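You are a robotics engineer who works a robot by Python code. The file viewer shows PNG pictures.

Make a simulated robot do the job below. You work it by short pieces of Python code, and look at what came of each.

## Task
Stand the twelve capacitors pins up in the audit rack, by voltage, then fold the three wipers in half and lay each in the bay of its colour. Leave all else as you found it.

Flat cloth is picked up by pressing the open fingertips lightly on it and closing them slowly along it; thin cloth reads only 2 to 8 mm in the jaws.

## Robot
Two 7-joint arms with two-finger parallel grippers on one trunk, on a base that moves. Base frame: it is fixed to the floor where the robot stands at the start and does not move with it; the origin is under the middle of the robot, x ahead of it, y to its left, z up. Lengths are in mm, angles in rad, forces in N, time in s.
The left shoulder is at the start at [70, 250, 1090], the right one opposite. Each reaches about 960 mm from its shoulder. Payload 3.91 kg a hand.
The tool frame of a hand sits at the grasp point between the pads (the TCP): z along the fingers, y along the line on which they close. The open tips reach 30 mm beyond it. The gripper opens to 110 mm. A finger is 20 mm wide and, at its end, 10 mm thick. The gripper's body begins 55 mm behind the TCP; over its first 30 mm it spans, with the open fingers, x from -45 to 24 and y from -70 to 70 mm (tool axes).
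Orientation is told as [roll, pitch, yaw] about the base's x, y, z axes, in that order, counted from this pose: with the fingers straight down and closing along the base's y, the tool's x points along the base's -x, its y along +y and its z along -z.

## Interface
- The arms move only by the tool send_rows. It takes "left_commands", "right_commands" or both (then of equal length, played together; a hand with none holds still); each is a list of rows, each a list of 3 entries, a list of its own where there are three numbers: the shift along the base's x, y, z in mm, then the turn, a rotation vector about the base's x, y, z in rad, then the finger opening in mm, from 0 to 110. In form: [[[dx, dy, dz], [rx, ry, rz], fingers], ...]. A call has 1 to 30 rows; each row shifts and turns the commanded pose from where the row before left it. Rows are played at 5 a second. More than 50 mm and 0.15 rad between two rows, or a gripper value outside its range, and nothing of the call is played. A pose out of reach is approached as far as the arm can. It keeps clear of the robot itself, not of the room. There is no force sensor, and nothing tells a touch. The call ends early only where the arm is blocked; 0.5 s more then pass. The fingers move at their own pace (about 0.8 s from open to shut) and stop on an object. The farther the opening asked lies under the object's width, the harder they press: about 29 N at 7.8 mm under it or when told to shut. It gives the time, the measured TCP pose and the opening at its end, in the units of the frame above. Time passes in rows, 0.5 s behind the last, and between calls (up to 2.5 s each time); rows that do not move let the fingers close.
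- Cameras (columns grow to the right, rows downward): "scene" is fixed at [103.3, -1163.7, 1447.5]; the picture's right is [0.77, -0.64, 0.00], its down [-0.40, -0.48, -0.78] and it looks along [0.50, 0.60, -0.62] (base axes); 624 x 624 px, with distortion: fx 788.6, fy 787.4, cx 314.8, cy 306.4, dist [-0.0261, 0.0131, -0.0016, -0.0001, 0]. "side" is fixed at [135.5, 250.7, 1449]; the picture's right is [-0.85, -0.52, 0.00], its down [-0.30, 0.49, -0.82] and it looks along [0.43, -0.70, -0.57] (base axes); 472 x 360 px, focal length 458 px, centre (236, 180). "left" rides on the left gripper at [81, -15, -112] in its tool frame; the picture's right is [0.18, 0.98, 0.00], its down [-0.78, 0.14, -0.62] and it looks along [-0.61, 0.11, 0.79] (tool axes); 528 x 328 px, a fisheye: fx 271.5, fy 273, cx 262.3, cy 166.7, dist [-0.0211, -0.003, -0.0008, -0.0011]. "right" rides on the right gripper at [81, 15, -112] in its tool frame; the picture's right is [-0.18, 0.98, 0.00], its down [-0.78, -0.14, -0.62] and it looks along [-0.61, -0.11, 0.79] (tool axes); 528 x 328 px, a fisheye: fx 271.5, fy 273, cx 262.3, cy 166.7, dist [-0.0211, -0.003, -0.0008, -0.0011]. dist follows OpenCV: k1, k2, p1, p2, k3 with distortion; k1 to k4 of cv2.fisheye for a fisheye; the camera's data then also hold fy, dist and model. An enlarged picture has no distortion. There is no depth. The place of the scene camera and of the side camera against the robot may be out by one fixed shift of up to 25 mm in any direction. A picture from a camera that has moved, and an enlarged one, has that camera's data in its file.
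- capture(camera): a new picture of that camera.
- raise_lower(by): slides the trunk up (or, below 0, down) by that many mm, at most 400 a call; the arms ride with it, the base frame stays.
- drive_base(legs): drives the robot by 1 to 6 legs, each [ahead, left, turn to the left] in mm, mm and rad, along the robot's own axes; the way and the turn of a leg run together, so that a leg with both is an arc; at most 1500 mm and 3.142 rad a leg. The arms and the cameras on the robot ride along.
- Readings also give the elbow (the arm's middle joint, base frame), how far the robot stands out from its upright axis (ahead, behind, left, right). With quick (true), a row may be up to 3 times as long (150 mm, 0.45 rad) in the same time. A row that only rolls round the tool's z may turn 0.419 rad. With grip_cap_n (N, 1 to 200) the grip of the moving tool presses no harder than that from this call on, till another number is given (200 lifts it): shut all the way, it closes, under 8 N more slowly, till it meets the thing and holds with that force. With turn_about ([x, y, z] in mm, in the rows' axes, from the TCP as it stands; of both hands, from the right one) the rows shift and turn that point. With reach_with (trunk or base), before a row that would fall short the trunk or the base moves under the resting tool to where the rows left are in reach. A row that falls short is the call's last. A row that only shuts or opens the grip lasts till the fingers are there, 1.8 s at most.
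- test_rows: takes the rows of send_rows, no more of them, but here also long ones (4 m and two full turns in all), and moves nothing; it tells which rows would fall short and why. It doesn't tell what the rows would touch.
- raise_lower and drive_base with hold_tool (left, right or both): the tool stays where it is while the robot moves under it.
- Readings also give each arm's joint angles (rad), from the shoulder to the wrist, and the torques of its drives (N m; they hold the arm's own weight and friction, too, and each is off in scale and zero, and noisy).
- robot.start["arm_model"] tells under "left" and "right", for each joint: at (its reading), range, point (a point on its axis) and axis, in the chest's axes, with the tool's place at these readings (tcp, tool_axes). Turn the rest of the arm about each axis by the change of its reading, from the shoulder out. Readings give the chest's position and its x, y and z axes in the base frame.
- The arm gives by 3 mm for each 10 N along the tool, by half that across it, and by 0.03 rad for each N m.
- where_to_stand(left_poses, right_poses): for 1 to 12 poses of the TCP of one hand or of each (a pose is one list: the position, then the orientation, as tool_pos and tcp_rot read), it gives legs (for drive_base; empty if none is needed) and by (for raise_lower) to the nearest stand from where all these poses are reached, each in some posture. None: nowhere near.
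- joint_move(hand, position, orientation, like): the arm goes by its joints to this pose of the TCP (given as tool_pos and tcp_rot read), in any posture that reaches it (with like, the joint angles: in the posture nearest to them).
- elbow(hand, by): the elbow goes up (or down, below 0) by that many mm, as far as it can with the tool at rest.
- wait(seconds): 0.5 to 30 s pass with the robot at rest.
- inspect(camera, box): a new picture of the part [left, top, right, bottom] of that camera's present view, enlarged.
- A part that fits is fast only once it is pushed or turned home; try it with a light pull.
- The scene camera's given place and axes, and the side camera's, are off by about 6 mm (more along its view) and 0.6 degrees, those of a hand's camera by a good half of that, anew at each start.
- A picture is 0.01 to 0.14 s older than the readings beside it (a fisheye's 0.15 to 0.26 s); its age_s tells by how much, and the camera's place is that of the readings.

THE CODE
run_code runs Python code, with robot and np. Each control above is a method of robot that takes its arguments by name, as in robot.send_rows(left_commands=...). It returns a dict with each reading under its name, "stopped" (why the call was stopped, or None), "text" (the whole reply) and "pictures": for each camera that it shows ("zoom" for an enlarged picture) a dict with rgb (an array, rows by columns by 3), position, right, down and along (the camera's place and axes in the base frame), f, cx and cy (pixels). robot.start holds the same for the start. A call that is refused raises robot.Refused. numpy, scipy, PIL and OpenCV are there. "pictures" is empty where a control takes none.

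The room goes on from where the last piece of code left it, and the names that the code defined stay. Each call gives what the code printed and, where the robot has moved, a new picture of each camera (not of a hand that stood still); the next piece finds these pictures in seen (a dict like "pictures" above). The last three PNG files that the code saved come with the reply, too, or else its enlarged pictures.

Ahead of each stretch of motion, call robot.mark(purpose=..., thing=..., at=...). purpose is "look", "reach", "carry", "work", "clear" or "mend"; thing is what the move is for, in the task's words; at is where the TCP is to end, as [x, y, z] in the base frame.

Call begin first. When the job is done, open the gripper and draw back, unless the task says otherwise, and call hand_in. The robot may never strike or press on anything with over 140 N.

Request:
begin()

```text
The code runs in /workdir/runs/start0.
time: 0.0
left_tool_pos: [493.4, -83.6, 965.4]
left_tcp_rot: [0.002, 0.003, -0.001]
left_width: 109.9
left_joint angles: [1.33, 0.054, -1.131, 1.696, 1.361, -2.012, 1.541]
left_joint torques: [25.45, -1.85, 9.2, 1.29, 0.1, -0.12, -0.08]
left_elbow: [460.5, 253.0, 1003.2]
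right_tool_pos: [80.4, -683.2, 935.9]
right_tcp_rot: [0.0, 0.002, 0.0]
right_width: 110.1
right_joint angles: [1.916, 0.56, 1.475, 2.054, 1.353, 1.358, 0.536]
right_joint torques: [10.61, -6.39, -8.53, -2.23, -0.09, -0.09, 0.04]
right_elbow: [377.9, -475.8, 1201.5]
trunk travel left (down, up): [-525.0, 415.0]
robot x, y, heading: [2.1, -1.1, -0.002]
stands out: [545.0, 290.0, 322.0, 753.0]
chest position: [3.3, -1.4, 1089.7]
chest axes: [[1.0, 0.0, -0.0033], [0.0, 1.0, 0.002], [0.0033, -0.002, 1.0]]
at 0 s; pictures: scene, right, left, side
```

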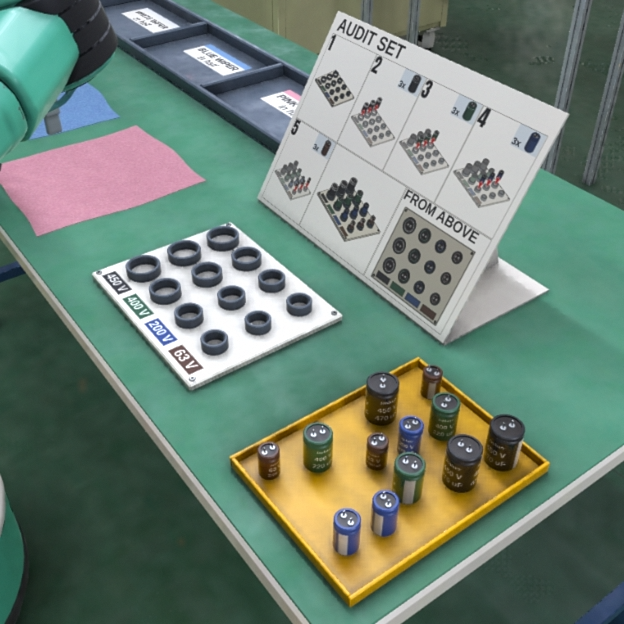

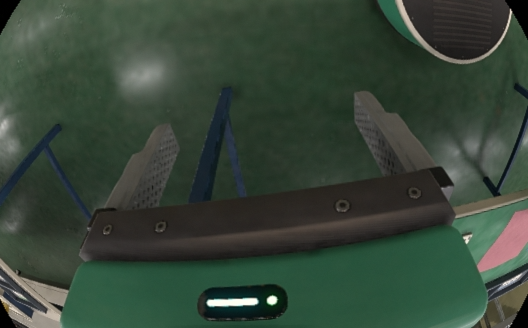

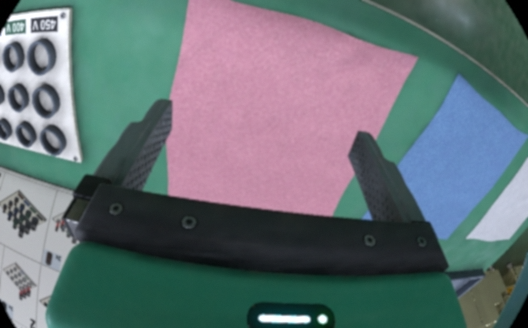

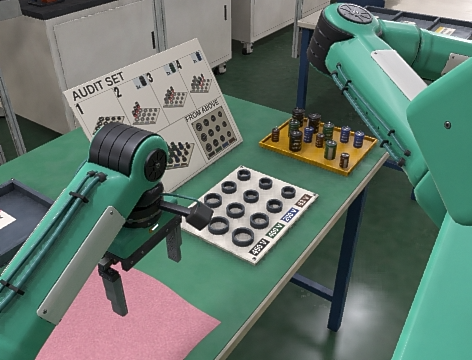

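```python
from PIL import Image
import cv2, json
print(robot.start.keys())
print(robot.start["arm_model"])
for k,v in robot.start["pictures"].items():
    print(k,{a:b for a,b in v.items() if a!='rgb'})
def save(p,name,s=1):
    im=Image.fromarray(np.asarray(p['rgb']).astype(np.uint8))
    if s!=1: im=im.resize((int(im.width*s),int(im.height*s)),Image.LANCZOS)
    im.save(name)
z1=robot.inspect(camera='scene',box=[250,0,580,345]); 
print(z1['text'])
print({a:b for a,b in z1['pictures']['zoom'].items() if a!='rgb'}, z1['pictures']['zoom']['rgb'].shape)
z2=robot.inspect(camera='scene',box=[85,175,350,440])
z3=robot.inspect(camera='scene',box=[225,320,555,610])
```

```text
dict_keys(['stopped', 'text', 'time', 'left_tool_pos', 'left_tcp_rot', 'left_width', 'left_joint angles', 'left_joint torques', 'left_elbow', 'right_tool_pos', 'right_tcp_rot', 'right_width', 'right_joint angles', 'right_joint torques', 'right_elbow', 'trunk travel left (down, up)', 'robot x, y, heading', 'stands out', 'chest position', 'chest axes', 'pictures', 'arm_model'])
{'left': {'at': [1.32994, 0.05358, -1.13132, 1.69629, 1.36083, -2.01236, 1.54095], 'range': [[-1.15192, 2.96706], [-0.40143, 2.56563], [-2.56563, 2.56563], [0.03491, 2.51327], [-2.86234, 2.86234], [-2.00713, 2.00713], [-3.00197, 3.00197]], 'point': [[66.4, 176.6, 0.2], [66.4, 252.2, 0.0], [182.8, 258.6, -28.2], [457.5, 255.4, -85.9], [480.0, 147.3, -38.6], [486.2, -79.7, 69.6], [486.6, -79.9, 14.6]], 'axis': [[0.0, -1.0, 0.002], [0.2353, 0.002, 0.9719], [-0.9705, -0.0531, 0.2351], [-0.1908, -0.4266, -0.8841], [-0.0246, 0.9024, -0.4301], [-0.9995, -0.03, -0.0056], [-0.0057, 0.0029, 1.0]], 'slides': [False, False, False, False, False, False, False], 'tcp': [487.3, -80.3, -120.4], 'tool_axes': [[-1.0, -0.0001, -0.0057], [-0.0001, 1.0,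 -0.0029], [0.0057, -0.0029, -1.0]]}, 'right': {'at': [1.9169, 0.56008, 1.47393, 2.05513, 1.35298, 1.35874, 0.53547], 'range': [[-1.15192, 2.96706], [-0.40143, 2.56563], [-2.56563, 2.56563], [0.03491, 2.51327], [-2.86234, 2.86234], [-2.00713, 2.00713], [-3.00197, 3.00197]], 'point': [[66.3, -172.2, 0.9], [66.3, -247.8, 1.1], [161.9, -311.5, 36.0], [374.1, -477.0, 115.7], [283.9, -553.3, 94.7], [72.6, -679.0, 40.9], [72.9, -679.1, -14.1]], 'axis': [[0.0, -1.0, 0.002], [0.3424, -0.0019, -0.9395], [0.796, -0.5307, 0.2911], [0.2925, -0.0838, -0.9526], [-0.8396, -0.4993, -0.2139], [0.5101, -0.8601, 0.0054], [0.0057, -0.0029, -1.0]], 'slides': [False, False, False, False, False, False, False], 'tcp': [73.7, -679.5, -149.1], 'tool_axes': [[-1.0, 0.0, -0.0057], [0.0001, 1.0, -0.0029], [0.0057, -0.0029, -1.0]]}}
scene {'position': array([  103.3, -1163.7,  1447.5]), 'right': array([ 0.77  , -0.6381,  0.    ]), 'down': array([-0.3975, -0.4797, -0.7822]), 'along': array([ 0.4991,  0.6023, -0.623 ]), 'f': 788.6, 'cx': 314.8, 'cy': 306.4, 'fy': 787.4, 'dist': array([-0.0261,  0.0131, -0.0016, -0.0001,  0.    ]), 'model': 'radial', 'age_s': 0.069}
right {'position': array([-4.0000e-01, -6.6980e+02,  1.0484e+03]), 'right': array([1.786e-01, 9.839e-01, 7.000e-04]), 'down': array([ 0.7765, -0.1415,  0.614 ]), 'along': array([ 0.6042, -0.1091, -0.7893]), 'f': 271.5, 'cx': 262.3, 'cy': 166.7, 'fy': 273.0, 'dist': array([-0.0211, -0.003 , -0.0008, -0.0011]), 'model': 'fisheye', 'age_s': 0.235}
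left {'position': array([ 413.3, -100.1, 1077.2]), 'right': array([-0.179 ,  0.9839,  0.0012]), 'down': array([0.7753, 0.1403, 0.6159]), 'along': array([ 0.6058,  0.1113, -0.7879]), 'f': 271.5, 'cx': 262.3, 'cy': 166.7, 'fy': 273.0, 'dist': array([-0.0211, -0.003 , -0.0008, -0.0011]), 'model': 'fisheye', 'age_s': 0.206}
side {'position': array([ 135.5,  250.7, 1449. ]), 'right': array([-0.8521, -0.5234,  0.    ]), 'down': array([-0.2992,  0.4872, -0.8204]), 'along': array([ 0.4294, -0.6991, -0.5718]), 'f': 458.5, 'cx': 236.0, 'cy': 180.0, 'age_s': 0.105}
1.80 times; it has an f, cx and cy of its own
{'position': array([  103.3, -1163.7,  1447.5]), 'right': array([ 0.77  , -0.6381,  0.    ]), 'down': array([-0.3975, -0.4797, -0.7822]), 'along': array([ 0.4991,  0.6023, -0.623 ]), 'f': 1418.4, 'cx': 130.7, 'cy': 553.9, 'age_s': 0.069} (624, 624, 3)
at 0 s; pictures: 002_zoom.png, 003_zoom.png, 004_zoom.png
```

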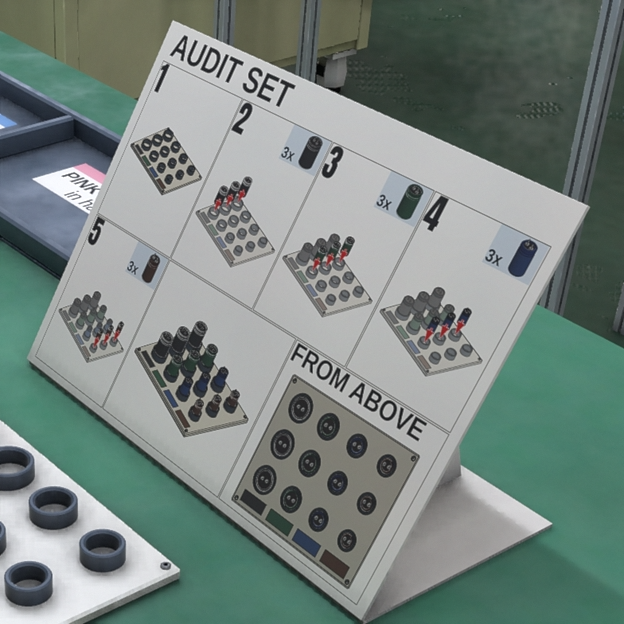

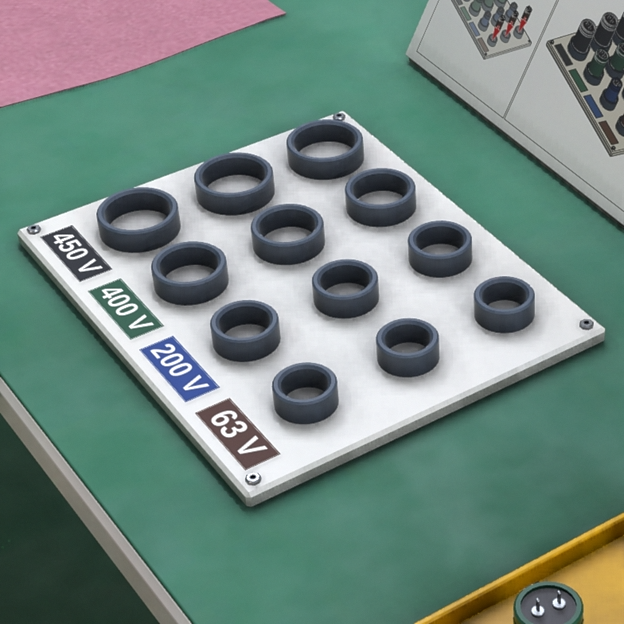

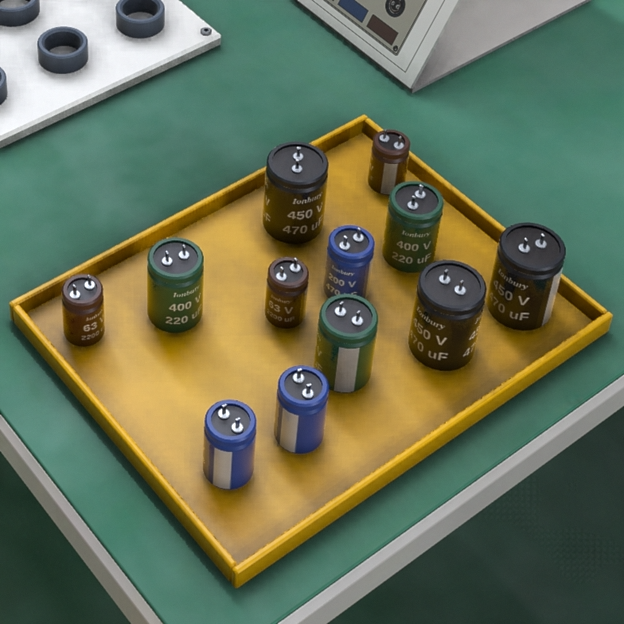

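```python
z4=robot.inspect(camera='scene',box=[365,200,485,330])
z5=robot.inspect(camera='scene',box=[100,0,320,170])
z6=robot.inspect(camera='side',box=[255,90,385,190])
```

```text
at 0 s; pictures: 005_zoom.png, 006_zoom.png, 007_zoom.png
```

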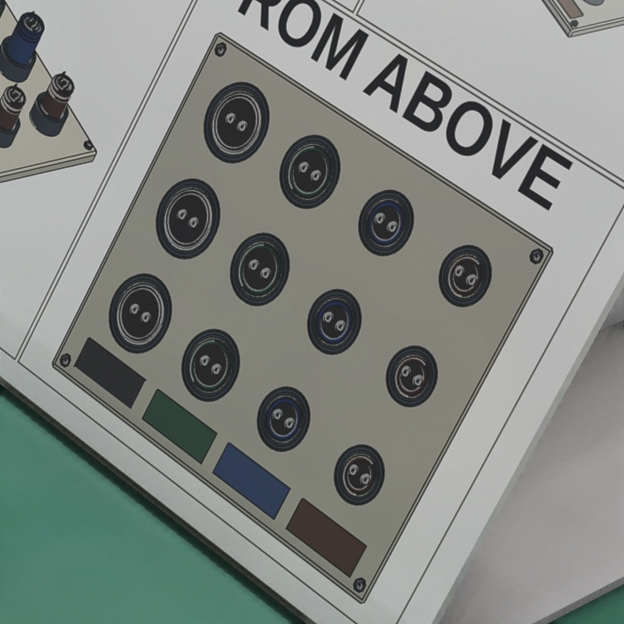

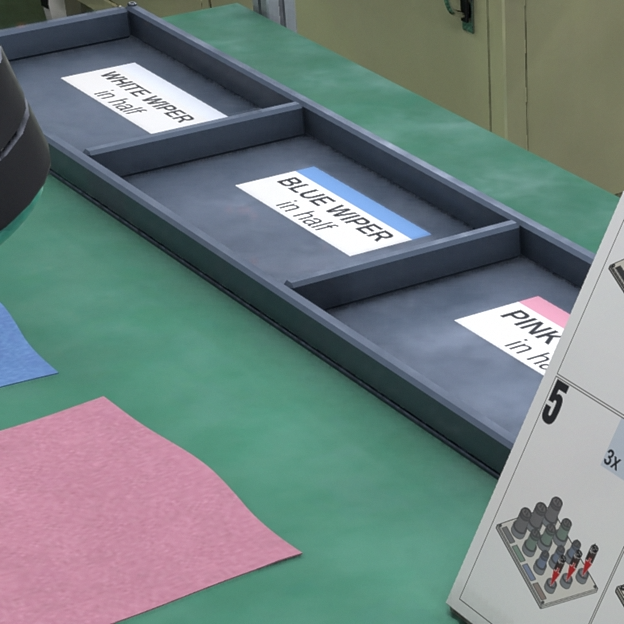

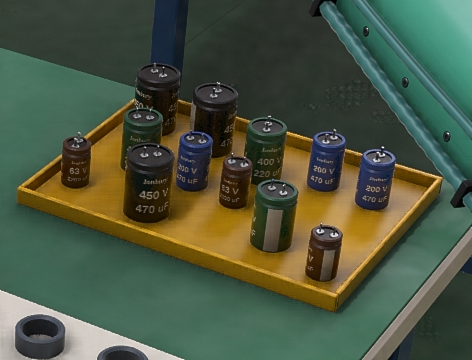

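```python
from scipy.spatial.transform import Rotation as Rot
from scipy.optimize import least_squares
def Rc(p): return np.array([p['right'],p['down'],p['along']],float)  # rows
def K(p): return np.array([[p['f'],0,p['cx']],[0,p.get('fy',p['f']),p['cy']],[0,0,1.]])
def ray(p,uv):
    uv=np.atleast_2d(np.array(uv,float))
    m=p.get('model')
    if m=='fisheye': n=cv2.fisheye.undistortPoints(uv.reshape(-1,1,2),K(p),np.array(p['dist'],float)).reshape(-1,2)
    elif m=='radial': n=cv2.undistortPoints(uv.reshape(-1,1,2),K(p),np.array(p['dist'],float)).reshape(-1,2)
    else: n=(uv-[p['cx'],p['cy']])/[p['f'],p.get('fy',p['f'])]
    d=np.c_[n,np.ones(len(n))]@Rc(p)
    return d/np.linalg.norm(d,axis=1,keepdims=True)
def proj(p,X):
    X=np.atleast_2d(np.array(X,float)); c=(X-p['position'])@Rc(p).T
    m=p.get('model')
    if m=='fisheye':
        r=np.hypot(c[:,0],c[:,1]); th=np.arctan2(r,c[:,2]); k=p['dist']
        td=th*(1+k[0]*th**2+k[1]*th**4+k[2]*th**6+k[3]*th**8)
        n=c[:,:2]*(td/np.maximum(r,1e-9))[:,None]
        return n*[p['f'],p['fy']]+[p['cx'],p['cy']]
    if m=='radial':
        return cv2.projectPoints(c.reshape(-1,1,3),np.zeros(3),np.zeros(3),K(p),np.array(p['dist'],float))[0].reshape(-1,2)
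    return c[:,:2]/c[:,2:]*[p['f'],p.get('fy',p['f'])]+[p['cx'],p['cy']]
def onz(p,uv,z):
    d=ray(p,uv); t=(z-p['position'][2])/d[:,2]
    return p['position']+d*t[:,None]
def tri(obs):
    A=np.zeros((3,3));b=np.zeros(3)
    L=[]
    for p,uv in obs:
        d=ray(p,uv)[0]; M=np.eye(3)-np.outer(d,d); A+=M; b+=M@p['position']; L.append((M,p['position']))
    X=np.linalg.solve(A,b)
    return X,[round(float(np.linalg.norm(M@(X-o))),1) for M,o in L]
np.set_printoptions(precision=2,suppress=True,linewidth=150)
Z=lambda r:r['pictures']['zoom']
S0=robot.start['pictures']
z7=robot.inspect(camera='side',box=[175,150,325,275])
z8=robot.inspect(camera='left',box=[0,0,150,180])
sc_rack=Z(z2); sc_tray=Z(z3); sd_tray=Z(z6); sd_rack=Z(z7); lf_rack=Z(z8)
save(sd_rack,'a.png',2); save(lf_rack,'b.png',2); save(sd_tray,'c.png',2)
print({a:b for a,b in lf_rack.items() if a!='rgb'})
```

```text
{'position': array([ 413.3, -100.1, 1077.2]), 'right': array([-0.18,  0.98,  0.  ]), 'down': array([0.78, 0.14, 0.62]), 'along': array([ 0.61,  0.11, -0.79]), 'f': 237.7, 'cx': 509.5, 'cy': 509.5, 'age_s': 0.206}
at 0 s; pictures: a.png, b.png, c.png
```

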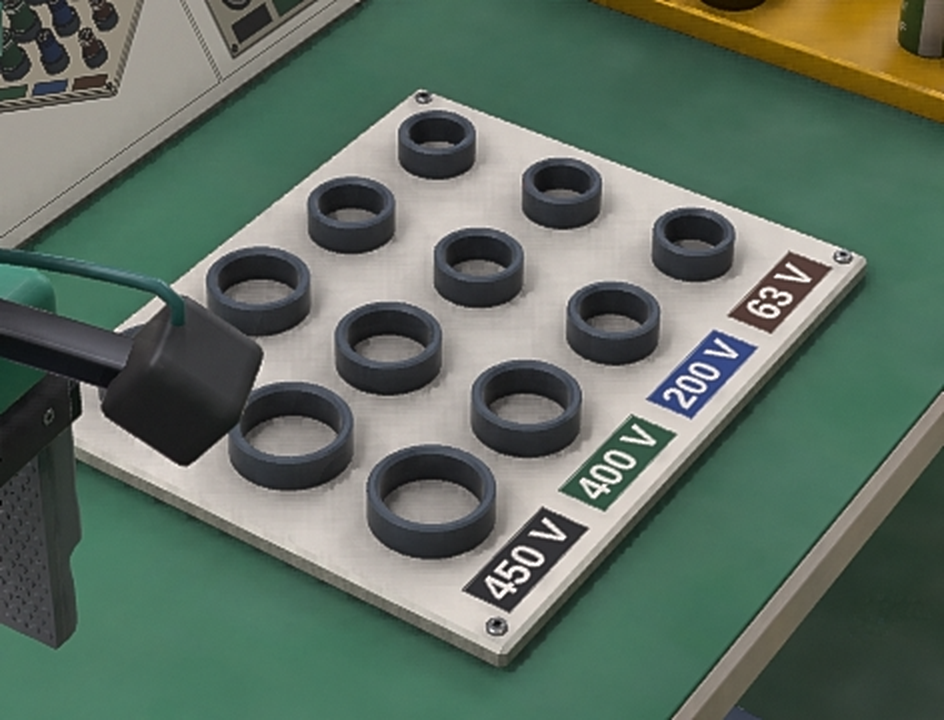

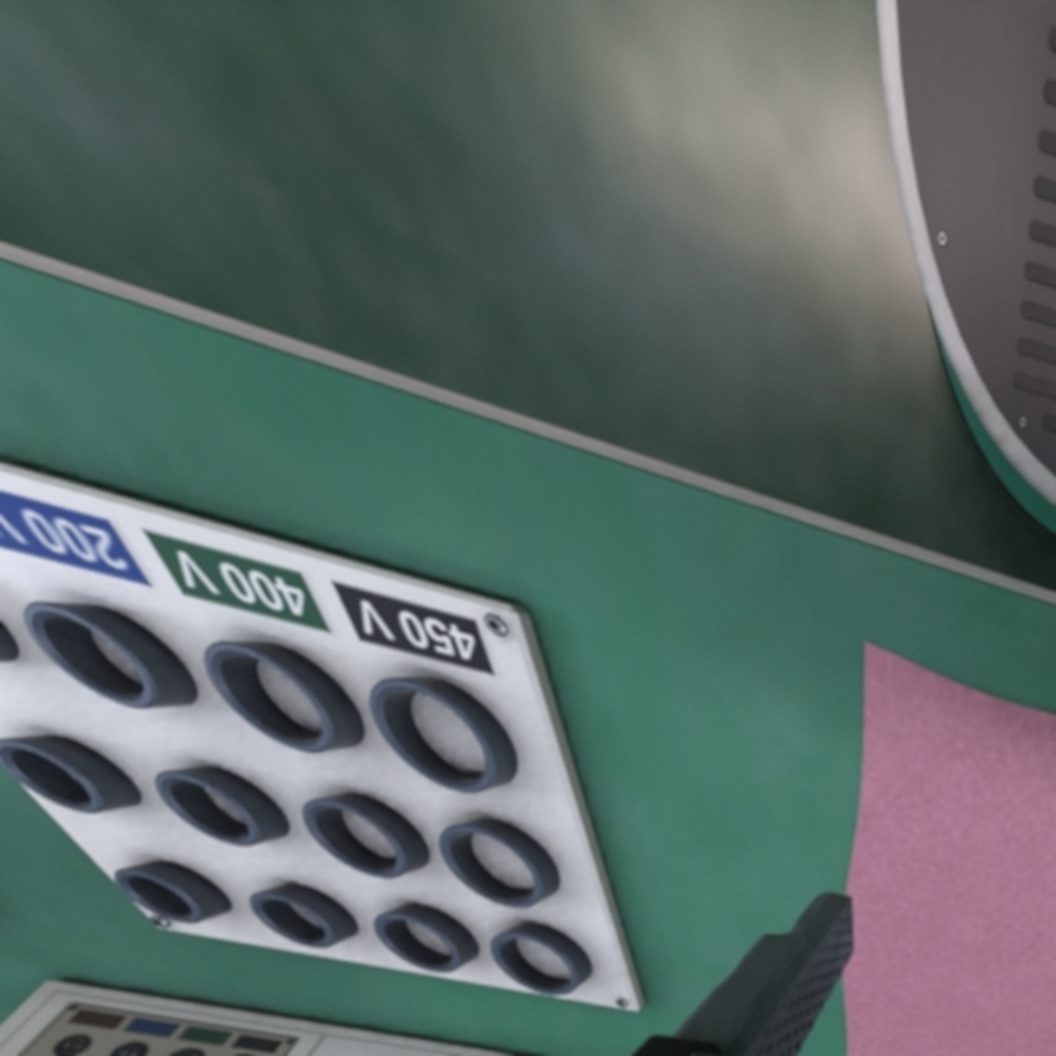

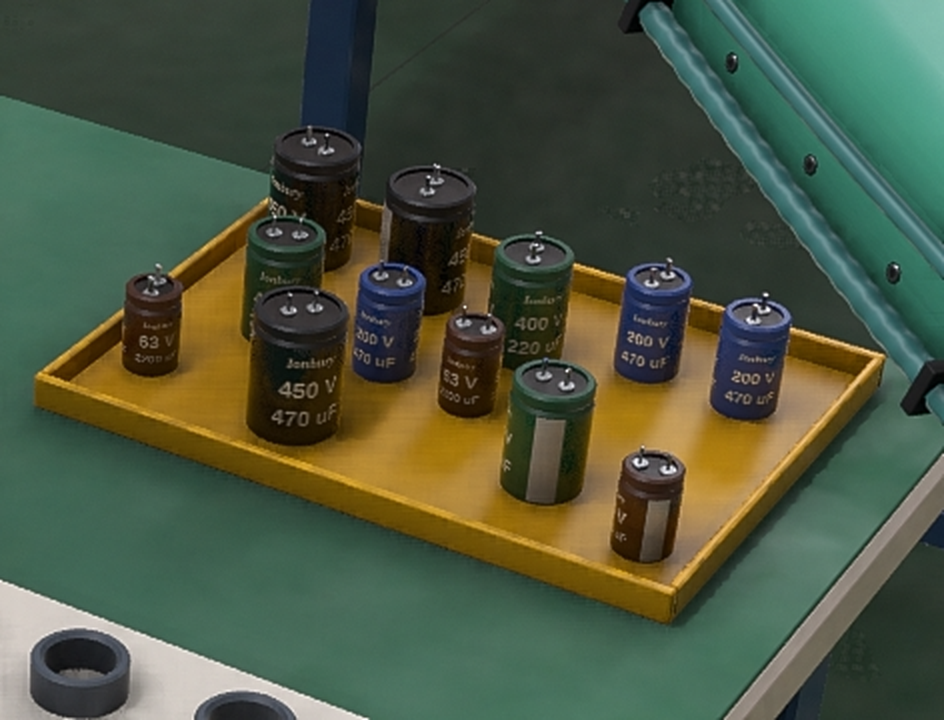

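```python
h=lambda u,v:((u+.5)/2-.5,(v+.5)/2-.5)
scr={'A':((34,230),h(497,626),h(497,625)),'B':((253,478),h(842,257),None),'C':((586,324),h(422,96),h(160,921)),'D':((339,116),None,h(622,1002))}
for k,(a,b,c) in scr.items():
    if b: print(k,'sc+sd',*tri([(sc_rack,a),(sd_rack,b)]))
    if c: print(k,'sc+lf',*tri([(sc_rack,a),(lf_rack,c)]))
rs=[(138,208),(234,174),(325,141),(189.5,262),(288,224),(380,187),(245,320),(345,278),(440,239),(305,382),(408,336),(505,293)]
rd=[h(431,486),h(291,420),None,h(526,395),h(388,335),h(258,277),h(613,310),h(478,255),h(351,202),h(693,232),h(562,180),h(436,132)]
for a,b in zip(rs,rd):
    if b: print(*tri([(sc_rack,a),(sd_rack,b)]))
caps={'K1':((297,161),h(299,308)),'K2':((452,282),h(431,185)),'K3':((533,244),h(317,145)),
'G1':((176,256),h(555,379)),'G2':((349,313),h(533,251)),'G3':((415,198),h(286,233)),
'B1':((231,418),h(757,313)),'B2':((303,383),h(658,277)),'B3':((351,240),h(391,276)),
'R1':((83,288),h(653,463)),'R2':((287,270),h(475,324)),'R3':((391,141),h(154,283))}
for k,(a,b) in caps.items(): print(k,*tri([(sc_tray,a),(sd_tray,b)]))
for a,b in [((11,303),h(675,592)),((365,116),h(36,378)),((236,571),h(885,356))]: print('tray',*tri([(sc_tray,a),(sd_tray,b)]))
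```

```text
A sc+sd [ 434.27 -310.18  818.78] [5.2, 5.2]
A sc+lf [ 436.95 -312.47  819.3 ] [8.1, 8.1]
B sc+sd [ 420.51 -564.1   816.48] [5.1, 5.1]
C sc+sd [ 625.01 -576.71  816.17] [4.3, 4.3]
C sc+lf [ 625.46 -576.54  816.45] [4.8, 4.8]
D sc+lf [ 637.28 -324.13  820.74] [4.3, 4.3]
[ 482.78 -346.44  831.53] [4.1, 4.1]
[ 544.38 -351.03  830.84] [4.0, 4.0]
[ 479.43 -408.38  830.24] [4.1, 4.1]
[ 541.45 -412.48  829.74] [3.8, 3.8]
[ 603.06 -416.29  830.16] [3.7, 3.7]
[ 476.09 -470.63  829.41] [4.3, 4.3]
[ 537.98 -474.23  829.26] [3.9, 3.9]
[ 599.88 -478.55  829.12] [3.7, 3.7]
[ 472.76 -532.67  828.79] [4.4, 4.4]
[ 534.71 -536.78  829.1 ] [3.8, 3.8]
[ 597.1  -540.45  828.77] [3.4, 3.4]
K1 [ 554.18 -738.1   857.42] [4.1, 4.1]
K2 [ 553.78 -856.1   856.97] [3.6, 3.6]
K3 [ 607.59 -865.63  856.53] [3.2, 3.2]
G1 [ 457.06 -746.8   852.9 ] [4.3, 4.3]
G2 [ 501.01 -833.83  852.4 ] [4.2, 4.2]
G3 [ 588.27 -798.37  852.1 ] [3.7, 3.7]
B1 [ 413.88 -841.12  847.38] [4.8, 4.8]
B2 [ 455.31 -848.24  847.35] [4.7, 4.7]
B3 [ 541.9  -795.17  847.62] [4.4, 4.4]
R1 [ 410.51 -725.95  843.42] [5.0, 5.0]
R2 [ 503.04 -785.78  842.85] [4.5, 4.5]
R3 [ 619.97 -750.95  842.98] [4.0, 4.0]
tray [ 385.96 -691.2   818.16] [4.9, 4.9]
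tray [ 645.98 -706.37  816.09] [3.4, 3.4]
tray [ 374.92 -890.45  816.61] [5.2, 5.2]
at 0 s; pictures: none, as the robot has not moved
```

```python
sc=S0['scene']; sd=S0['side']; lf=S0['left']
print('table front edge',onz(sc,[(0,228),(150,432),(300,610)],806))
print('table right edge',onz(sc,[(380,615),(623,450)],806))
print('card bottom',onz(sc,[(258,199),(446,342),(549,290)],806))
print('card top',tri([(sc,(338,11)),(sd,(62,91))]),tri([(sc,(569,114)),(sd,(197,38))]))
print('pink sc',onz(sc,[(37,234),(205,181),(137,126)],807))
print('pink lf',onz(lf,[(189,0),(418,57)],807))
print('blue lf',onz(lf,[(459,74),(526,137)],807),'sc',onz(sc,[(119,117),(88,84)],807))
print('white lf',onz(lf,[(467,238)],807))
b=Z(z5)
print('bays top',onz(b,[(85,152),(300,103),(287,283),(519,222),(132,8),(498,452),(590,253)],826))
print('labels',onz(b,[(62,77),(134,63),(236,185),(313,167),(430,234),(349,255),(455,320),(537,296)],810))
for hand,pos in [('right',[607,-865,870]),('right',[606,-355,870])]:
    cur=np.array(robot.start['right_tool_pos'])
    print(robot.test_rows(right_commands=[[(np.array(pos)-cur).tolist(),[0,0,0],60]])['text'])
print(robot.where_to_stand(right_poses=[[607,-865,870,0,0,0],[606,-355,870,0,0,0],[410,-726,850,0,0,0],[473,-533,860,0,0,0]]))
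z9=robot.inspect(camera='side',box=[85,180,225,325])
z10=robot.inspect(camera='right',box=[60,60,480,260])
```

```text
table front edge [[ 374.26  -97.65  806.  ]
 [ 338.45 -598.46  806.  ]
 [ 332.18 -867.04  806.  ]]
table right edge [[ 383.22 -915.64  806.  ]
 [ 712.99 -943.17  806.  ]]
card bottom [[ 721.84 -276.98  806.  ]
 [ 696.95 -701.59  806.  ]
 [ 881.97 -717.22  806.  ]]
card top (array([ 871.76, -290.13, 1072.56]), [1.6, 1.6]) (array([ 846.36, -712.58, 1068.71]), [0.4, 0.4])
pink sc [[ 409.75 -150.3   807.  ]
 [ 688.2  -177.26  807.  ]
 [ 704.47   72.88  807.  ]]
pink lf [[ 434.36 -167.62  807.  ]
 [ 437.85   81.55  807.  ]]
blue lf [[435.4  151.48 807.  ]
 [471.05 390.32 807.  ]] sc [[697.61 128.2  807.  ]
 [724.48 306.88 807.  ]]
white lf [[739.96 434.59 807.  ]]
bays top [[ 891.89  429.73  826.  ]
 [1083.73  417.07  826.  ]
 [ 873.51  115.14  826.  ]
 [1065.08  100.08  826.  ]
 [1107.06  728.22  826.  ]
 [ 832.16 -179.15  826.  ]
 [1068.51   22.26  826.  ]]
labels [[ 987.09  644.75  810.  ]
 [1054.01  637.58  810.  ]
 [ 966.85  332.28  810.  ]
 [1034.4   326.39  810.  ]
 [1024.69  156.31  810.  ]
 [ 955.94  161.84  810.  ]
 [ 947.54   21.14  810.  ]
 [1016.02   16.99  810.  ]]
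right hand would fall short: row 1 (row 1: the arm is stretched; short by 50.0 mm and 0.0 rad; no clear posture reaches the last pose from here; it does with the base 71.0 mm ahead and -71.0 to the left; with reach_with the robot looks for a place from which the rows are in reach)
every row is in reach
{'stopped': None, 'text': 'legs: [[150.0, -150.0, 0.0]]\nby: 0.0', 'legs': [[150.0, -150.0, 0.0]], 'by': 0.0, 'pictures': {}}
at 0 s; pictures: scene, side, 013_zoom.png, 014_zoom.png
```

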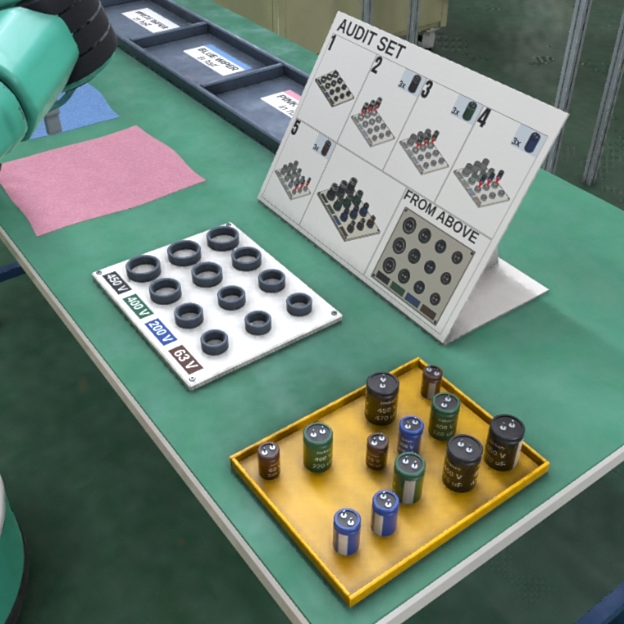

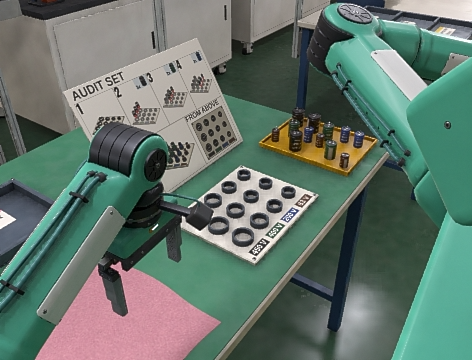

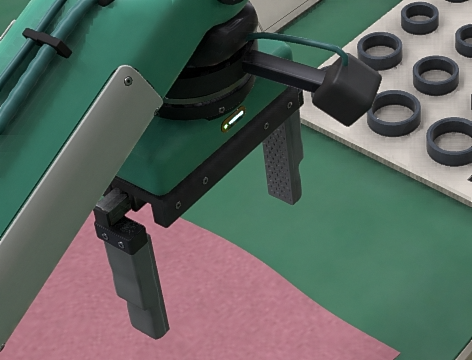

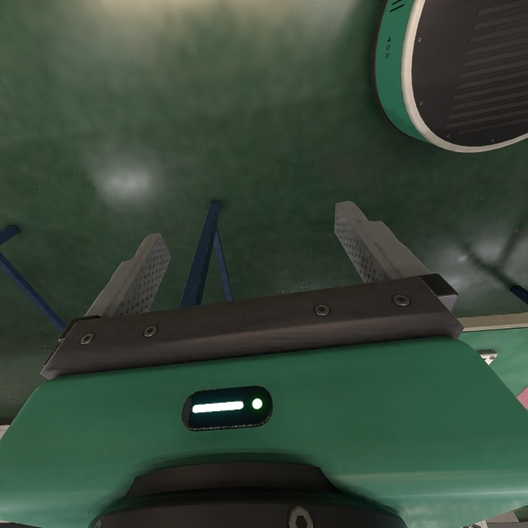

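```python
def ortho(p,z,xr,yr,res=0.5):
    # picture: up = +x, left = +y
    xs=np.arange(xr[1],xr[0],-res); ys=np.arange(yr[1],yr[0],-res)
    X,Y=np.meshgrid(xs,ys,indexing='ij')
    P=np.stack([X,Y,np.full_like(X,z)],-1).reshape(-1,3)
    uv=proj(p,P).reshape(X.shape+(2,)).astype(np.float32)
    back=(((P-p['position'])@p['along'])<=0).reshape(X.shape)
    uv[back]=-10
    return cv2.remap(np.ascontiguousarray(p['rgb']).astype(np.uint8),uv[...,0],uv[...,1],cv2.INTER_CUBIC)
def grid(im,xr,yr,res,step=50,col=(255,255,0)):
    im=im.copy()
    for x in np.arange(np.ceil(xr[0]/step)*step,xr[1],step):
        r=int(round((xr[1]-x)/res)); cv2.line(im,(0,r),(12,r),col,1); cv2.putText(im,str(int(x)),(14,r+4),0,0.4,col,1)
        for y in np.arange(np.ceil(yr[0]/step)*step,yr[1],step):
            c=int(round((yr[1]-y)/res)); cv2.drawMarker(im,(c,r),col,0,5,1)
    for y in np.arange(np.ceil(yr[0]/step)*step,yr[1],step):
        c=int(round((yr[1]-y)/res)); cv2.line(im,(c,0),(c,12),col,1); cv2.putText(im,str(int(y)),(c-14,24),0,0.4,col,1)
    return im
def png(a,name): Image.fromarray(a).save(name)
zr=[Z(robot.inspect(camera='scene',box=bx)) for bx in ([115,215,275,320],[165,260,325,365])]
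zt=[Z(robot.inspect(camera='scene',box=bx)) for bx in ([245,410,435,570],[355,355,535,510])]
png(grid(ortho(zr[0],830,(440,650),(-450,-310),0.2),(440,650),(-450,-310),0.2,10),'a.png')
png(grid(ortho(zr[1],829,(440,650),(-570,-430),0.2),(440,650),(-570,-430),0.2,10),'b.png')
save(Z(z9),'c.png',2.5)
```

```text
at 0 s; pictures: a.png, b.png, c.png
```

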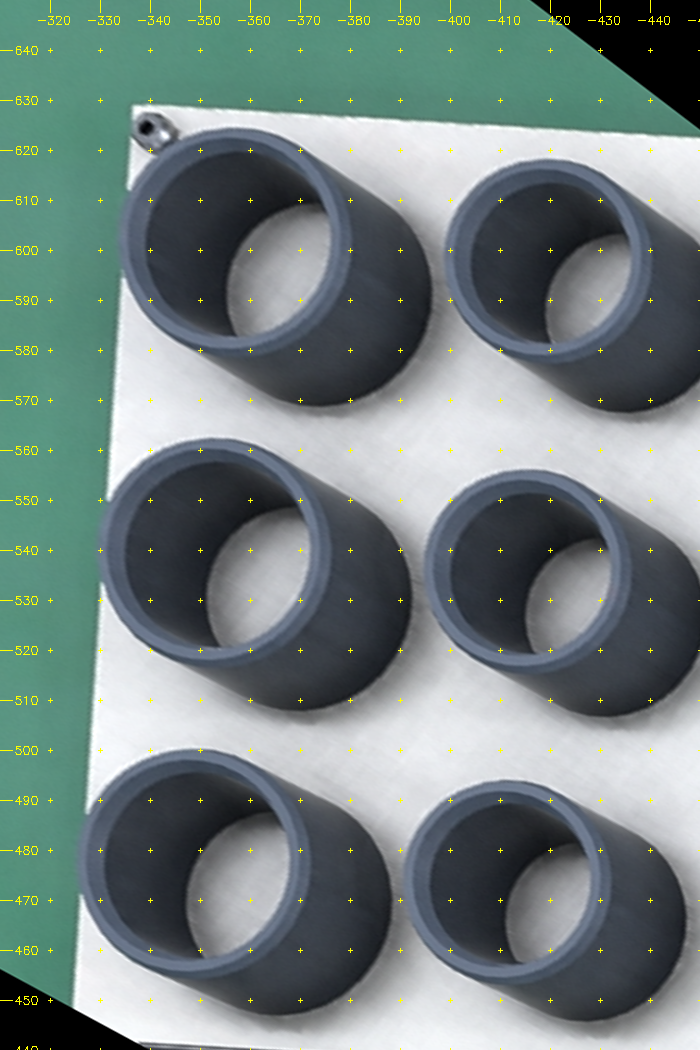

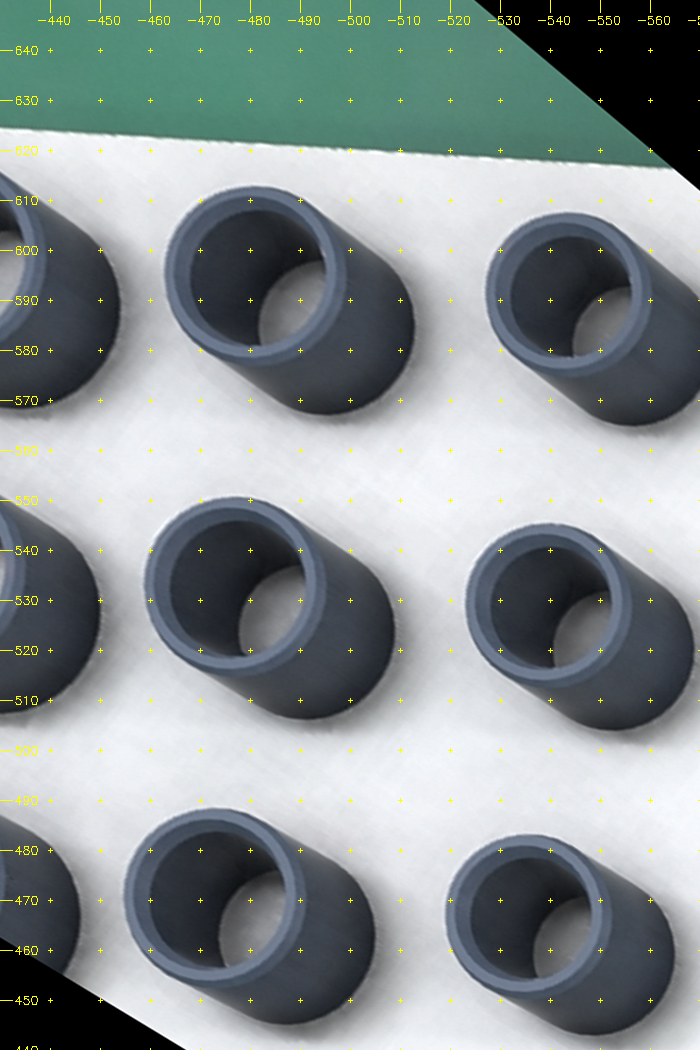

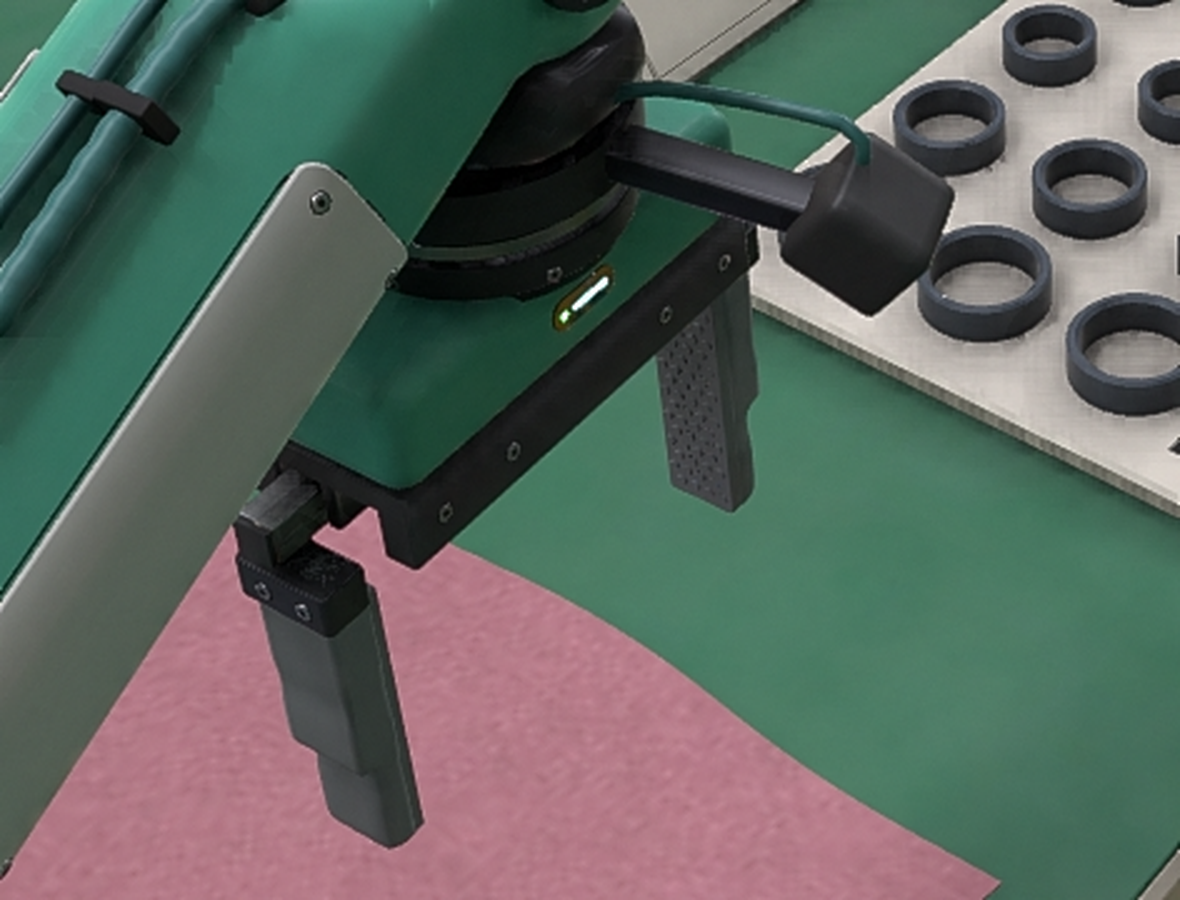

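```python
robot.mark(purpose='reach',thing='capacitors',at=[80,-963,936])
r=robot.drive_base(legs=[[0,-280,0]],hold_tool='left')
print(r['text'])
last=r
```

```text
time: 6.0
left_tool_pos: [493.7, -84.0, 965.7]
left_tcp_rot: [0.002, 0.001, -0.005]
left_width: 109.9
left_joint angles: [1.244, 0.74, -0.974, 2.066, 1.525, -2.009, 1.243]
left_joint torques: [21.38, 2.7, 8.73, 0.06, 0.01, 0.0, -0.15]
left_elbow: [366.6, 228.1, 1001.5]
right_tool_pos: [76.4, -962.6, 937.0]
right_tcp_rot: [0.002, 0.001, -0.006]
right_width: 110.1
right_joint angles: [1.916, 0.56, 1.475, 2.051, 1.351, 1.36, 0.539]
right_joint torques: [10.53, -5.91, -8.43, -2.62, 0.0, -0.02, 0.13]
right_elbow: [372.7, -757.4, 1203.7]
trunk travel left (down, up): [-524.0, 416.0]
robot x, y, heading: [-1.7, -277.6, -0.003]
stands out: [545.0, 290.0, 590.0, 753.0]
chest position: [2.9, -277.2, 1089.1]
chest axes: [[1.0, -0.0051, -0.0031], [0.0051, 1.0, 0.0006], [0.0031, -0.0006, 1.0]]
at 6 s; pictures: scene, right, side
```

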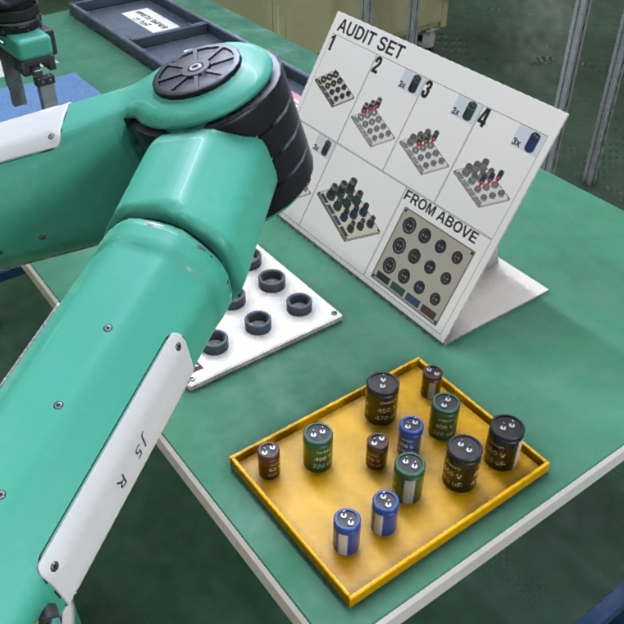

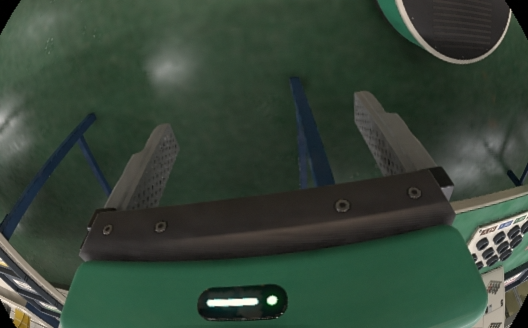

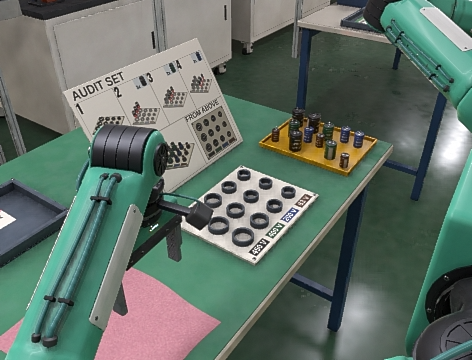

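```python
R0=np.diag([-1.,1,-1])
def toolR(rpy): return Rot.from_euler('xyz',rpy).as_matrix()@R0
def tipcorners(r,hand):
    P=np.array(r[hand+'_tool_pos']); R=toolR(r[hand+'_tcp_rot']); w=r[hand+'_width']/2
    return np.array([P+R@np.array([sx*10,sy*(w+t),30]) for sy in(-1,1) for (sx,t) in[(-1,0),(1,0),(1,10),(-1,10)]])
def overlay(p,pts,s=2,col=(255,0,0),polys=None):
    im=cv2.resize(np.ascontiguousarray(p['rgb']).astype(np.uint8),None,fx=s,fy=s,interpolation=cv2.INTER_CUBIC)
    if pts is not None:
      for uv in proj(p,pts):
        if np.all(np.abs(uv)<1e4): cv2.drawMarker(im,tuple(np.round((uv+.5)*s-.5).astype(int).tolist()),col,0,7,1)
    for pl in polys or []:
        uv=(proj(p,pl)+.5)*s-.5
        cv2.polylines(im,[np.round(uv*8).astype(np.int32)],False,col,1,cv2.LINE_AA,3)
    return im
a=Z(robot.inspect(camera='scene',box=[0,40,104,144])); b=Z(robot.inspect(camera='side',box=[85,220,205,325]))
T=tipcorners(last,'left')
png(overlay(a,T,1.5),'a.png'); png(overlay(b,T,2),'b.png')
print(T); print((proj(a,T)+.5)*1.5-.5); print((proj(b,T)+.5)*2-.5)
fa,fb=a,b
```

```text
[[ 503.4  -138.94  935.58]
 [ 483.4  -138.84  935.6 ]
 [ 483.35 -148.84  935.58]
 [ 503.35 -148.94  935.56]
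 [ 503.95  -29.04  935.8 ]
 [ 483.95  -28.94  935.82]
 [ 484.    -18.94  935.84]
 [ 504.    -19.04  935.82]]
[[679.09 838.85]
 [563.8  874.39]
 [591.42 896.54]
 [707.09 860.62]
 [389.95 614.01]
 [278.66 645.69]
 [254.28 626.14]
 [365.22 594.77]]
[[620.72 253.14]
 [689.64 285.97]
 [716.54 259.49]
 [647.96 227.28]
 [282.62 574.02]
 [355.22 615.15]
 [320.76 649.08]
 [247.83 607.04]]
at 6 s; pictures: a.png, b.png
```

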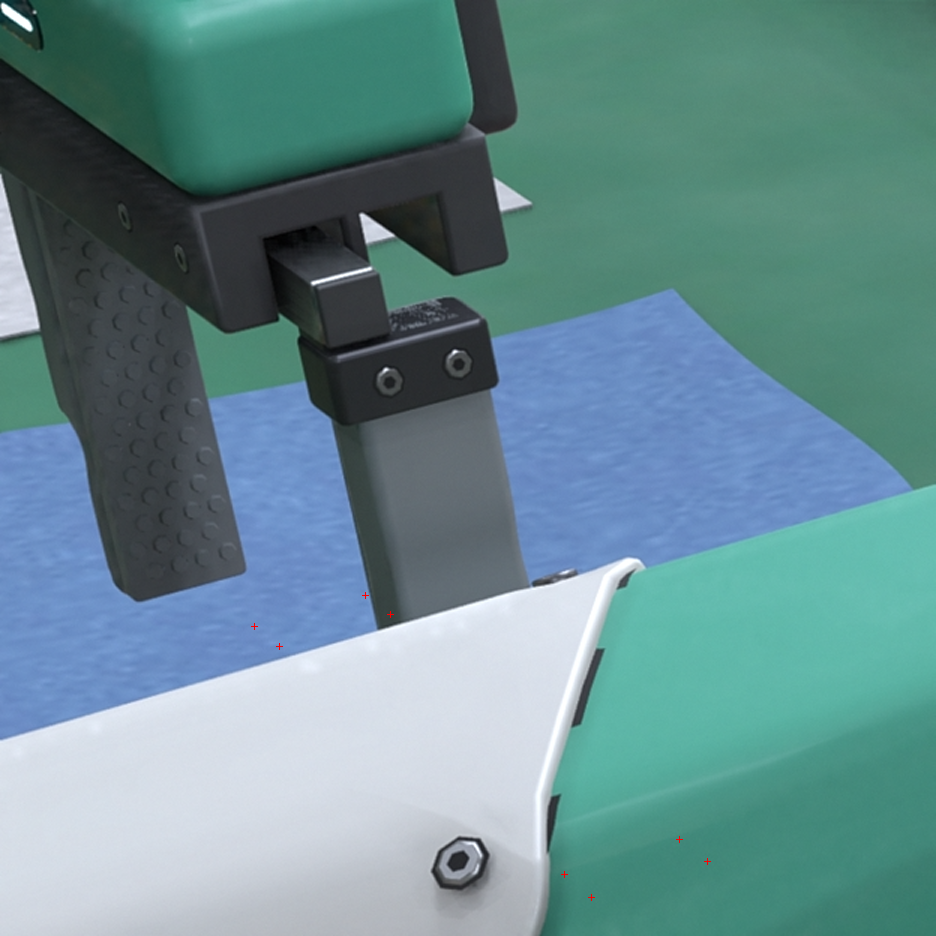

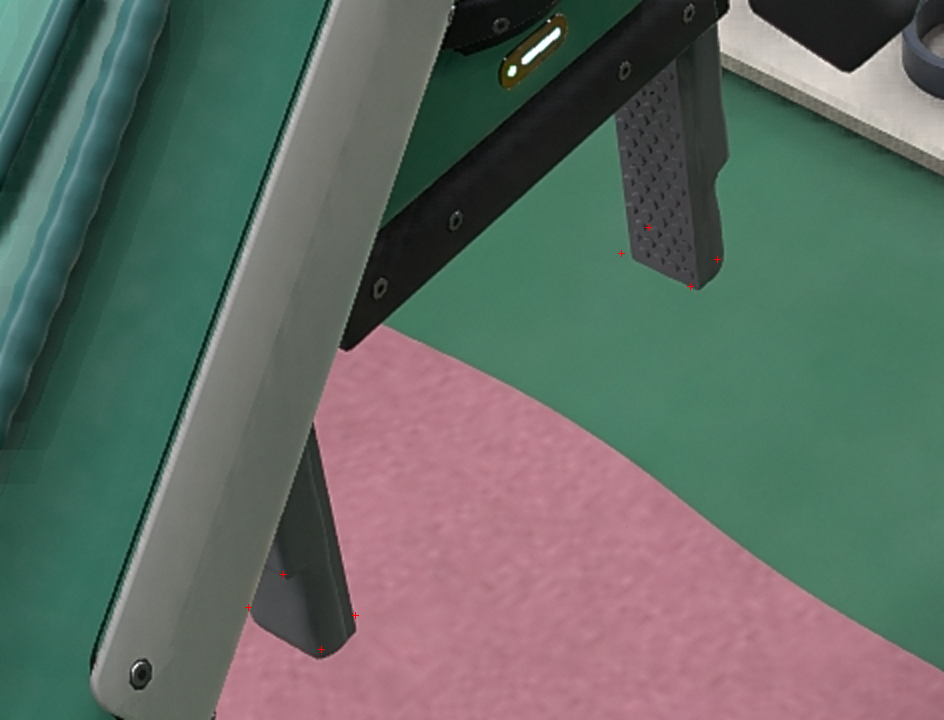

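```python
def adj(p,c,tool=None):
    q=dict(p); Rm=Rot.from_rotvec(c[3:6]).as_matrix()
    q['position']=np.array(p['position'])+c[:3]
    for k in('right','down','along'): q[k]=Rm@np.array(p[k])
    return q
hs=lambda u,v,s:((u+.5)/s-.5,(v+.5)/s-.5)
OBS=[] # (cam, pic, uv, name or fixed point, sigma px)
OBS+=[('scene',fa,hs(246,573,1.5),T[4],3),('scene',fa,hs(136,602,1.5),T[5],3)]
OBS+=[('side',fb,h(632,258),T[0],2),('side',fb,h(698,292),T[1],2),('side',fb,h(357,630),T[5],2),('side',fb,h(321,661),T[6],2)]
for k,(a,b,c) in scr.items():
    OBS.append(('scene',sc_rack,a,'s'+k,1))
    if b: OBS.append(('side',sd_rack,b,'s'+k,1))
    if c: OBS.append(('left',lf_rack,c,'s'+k,1))
for i,(a,b) in enumerate(zip(rs,rd)):
    if b: OBS+=[('scene',sc_rack,a,'r%d'%i,1),('side',sd_rack,b,'r%d'%i,1)]
for k,(a,b) in caps.items(): OBS+=[('scene',sc_tray,a,k,1),('side',sd_tray,b,k,1)]
OBS+=[('scene',sc,(37,234),'pk',1),('side',Z(z9),hs(1001,882,2.5),'pk',1),('left',lf_rack,h(866,643),'pk',1)]
OBS+=[('scene',sc,(338,11),'c1',1),('side',sd,(62,91),'c1',1),('scene',sc,(569,114),'c2',1),('side',sd,(197,38),'c2',1)]
def bundle(OBS,extra=None):
    names=sorted({o[3] for o in OBS if isinstance(o[3],str)})
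    X0=np.array([tri([(o[1],o[2]) for o in OBS if isinstance(o[3],str) and o[3]==n])[0] for n in names])
    def unpack(x):
        sh=x[:3]; C={'scene':x[3:9].copy(),'side':x[9:15].copy(),'left':x[15:21].copy()}
        C['scene'][:3]+=sh; C['side'][:3]+=sh
        return C,dict(zip(names,x[21:].reshape(-1,3)))
    def f(x):
        C,P=unpack(x); res=[x[:3]/15,x[3:6]/4,x[6:9]/0.006,x[9:12]/4,x[12:15]/0.006,x[15:18]/2,x[18:21]/0.004]
        for cam,p,uv,n,s in OBS:
            res.append((proj(adj(p,C[cam]),P[n] if isinstance(n,str) else n)[0]-uv)/s)
        zs=np.array([P[n][2] for n in names if n[0]=='r']); res.append((zs-zs.mean())/0.5)
        return np.concatenate(res)
    s=least_squares(f,np.r_[np.zeros(21),X0.ravel()],x_scale='jac')
    return unpack(s.x)+(s,)
C,P,s=bundle(OBS)
print(s.cost,s.x[:3]); 
for k,v in C.items(): print(k,v[:3],np.degrees(v[3:]))
for k,v in P.items(): print(k,v)
```

```text
10.18892732719954 [12.33 -2.46 -8.41]
scene [15.91 -2.6  -8.62] [-0.2  -0.12 -0.16]
side [ 9.63 -2.49 -8.8 ] [-0.27  0.03 -0.24]
left [ 1.32  0.27 -1.35] [ 0.13 -0.01 -0.  ]
B1 [ 423.69 -850.74  843.98]
B2 [ 464.78 -857.95  844.08]
B3 [ 551.29 -805.57  843.81]
G1 [ 467.35 -757.34  848.56]
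G2 [ 510.37 -843.83  849.05]
G3 [ 597.51 -808.85  848.42]
K1 [ 564.03 -748.98  853.02]
K2 [ 562.74 -866.03  853.97]
K3 [ 616.21 -875.56  853.67]
R1 [ 421.09 -736.38  838.71]
R2 [ 512.75 -796.15  838.94]
R3 [ 629.44 -761.81  838.75]
c1 [ 885.35 -301.79 1063.84]
c2 [ 855.45 -723.73 1063.99]
pk [ 425.41 -167.32  802.44]
r0 [ 496.06 -357.71  822.62]
r1 [ 557.49 -362.59  822.37]
r10 [ 546.55 -548.26  822.47]
r11 [ 608.76 -552.11  822.4 ]
r3 [ 492.19 -419.81  822.35]
r4 [ 554.07 -424.17  822.2 ]
r5 [ 615.64 -428.05  822.41]
r6 [ 488.34 -482.1   822.27]
r7 [ 550.13 -485.91  822.27]
r8 [ 611.87 -490.37  822.26]
r9 [ 484.57 -544.07  822.28]
sA [ 447.45 -321.22  809.83]
sB [ 432.11 -575.09  810.04]
sC [ 636.01 -588.32  810.08]
sD [ 651.85 -333.46  809.89]
at 6 s; pictures: none, as the robot has not moved
```

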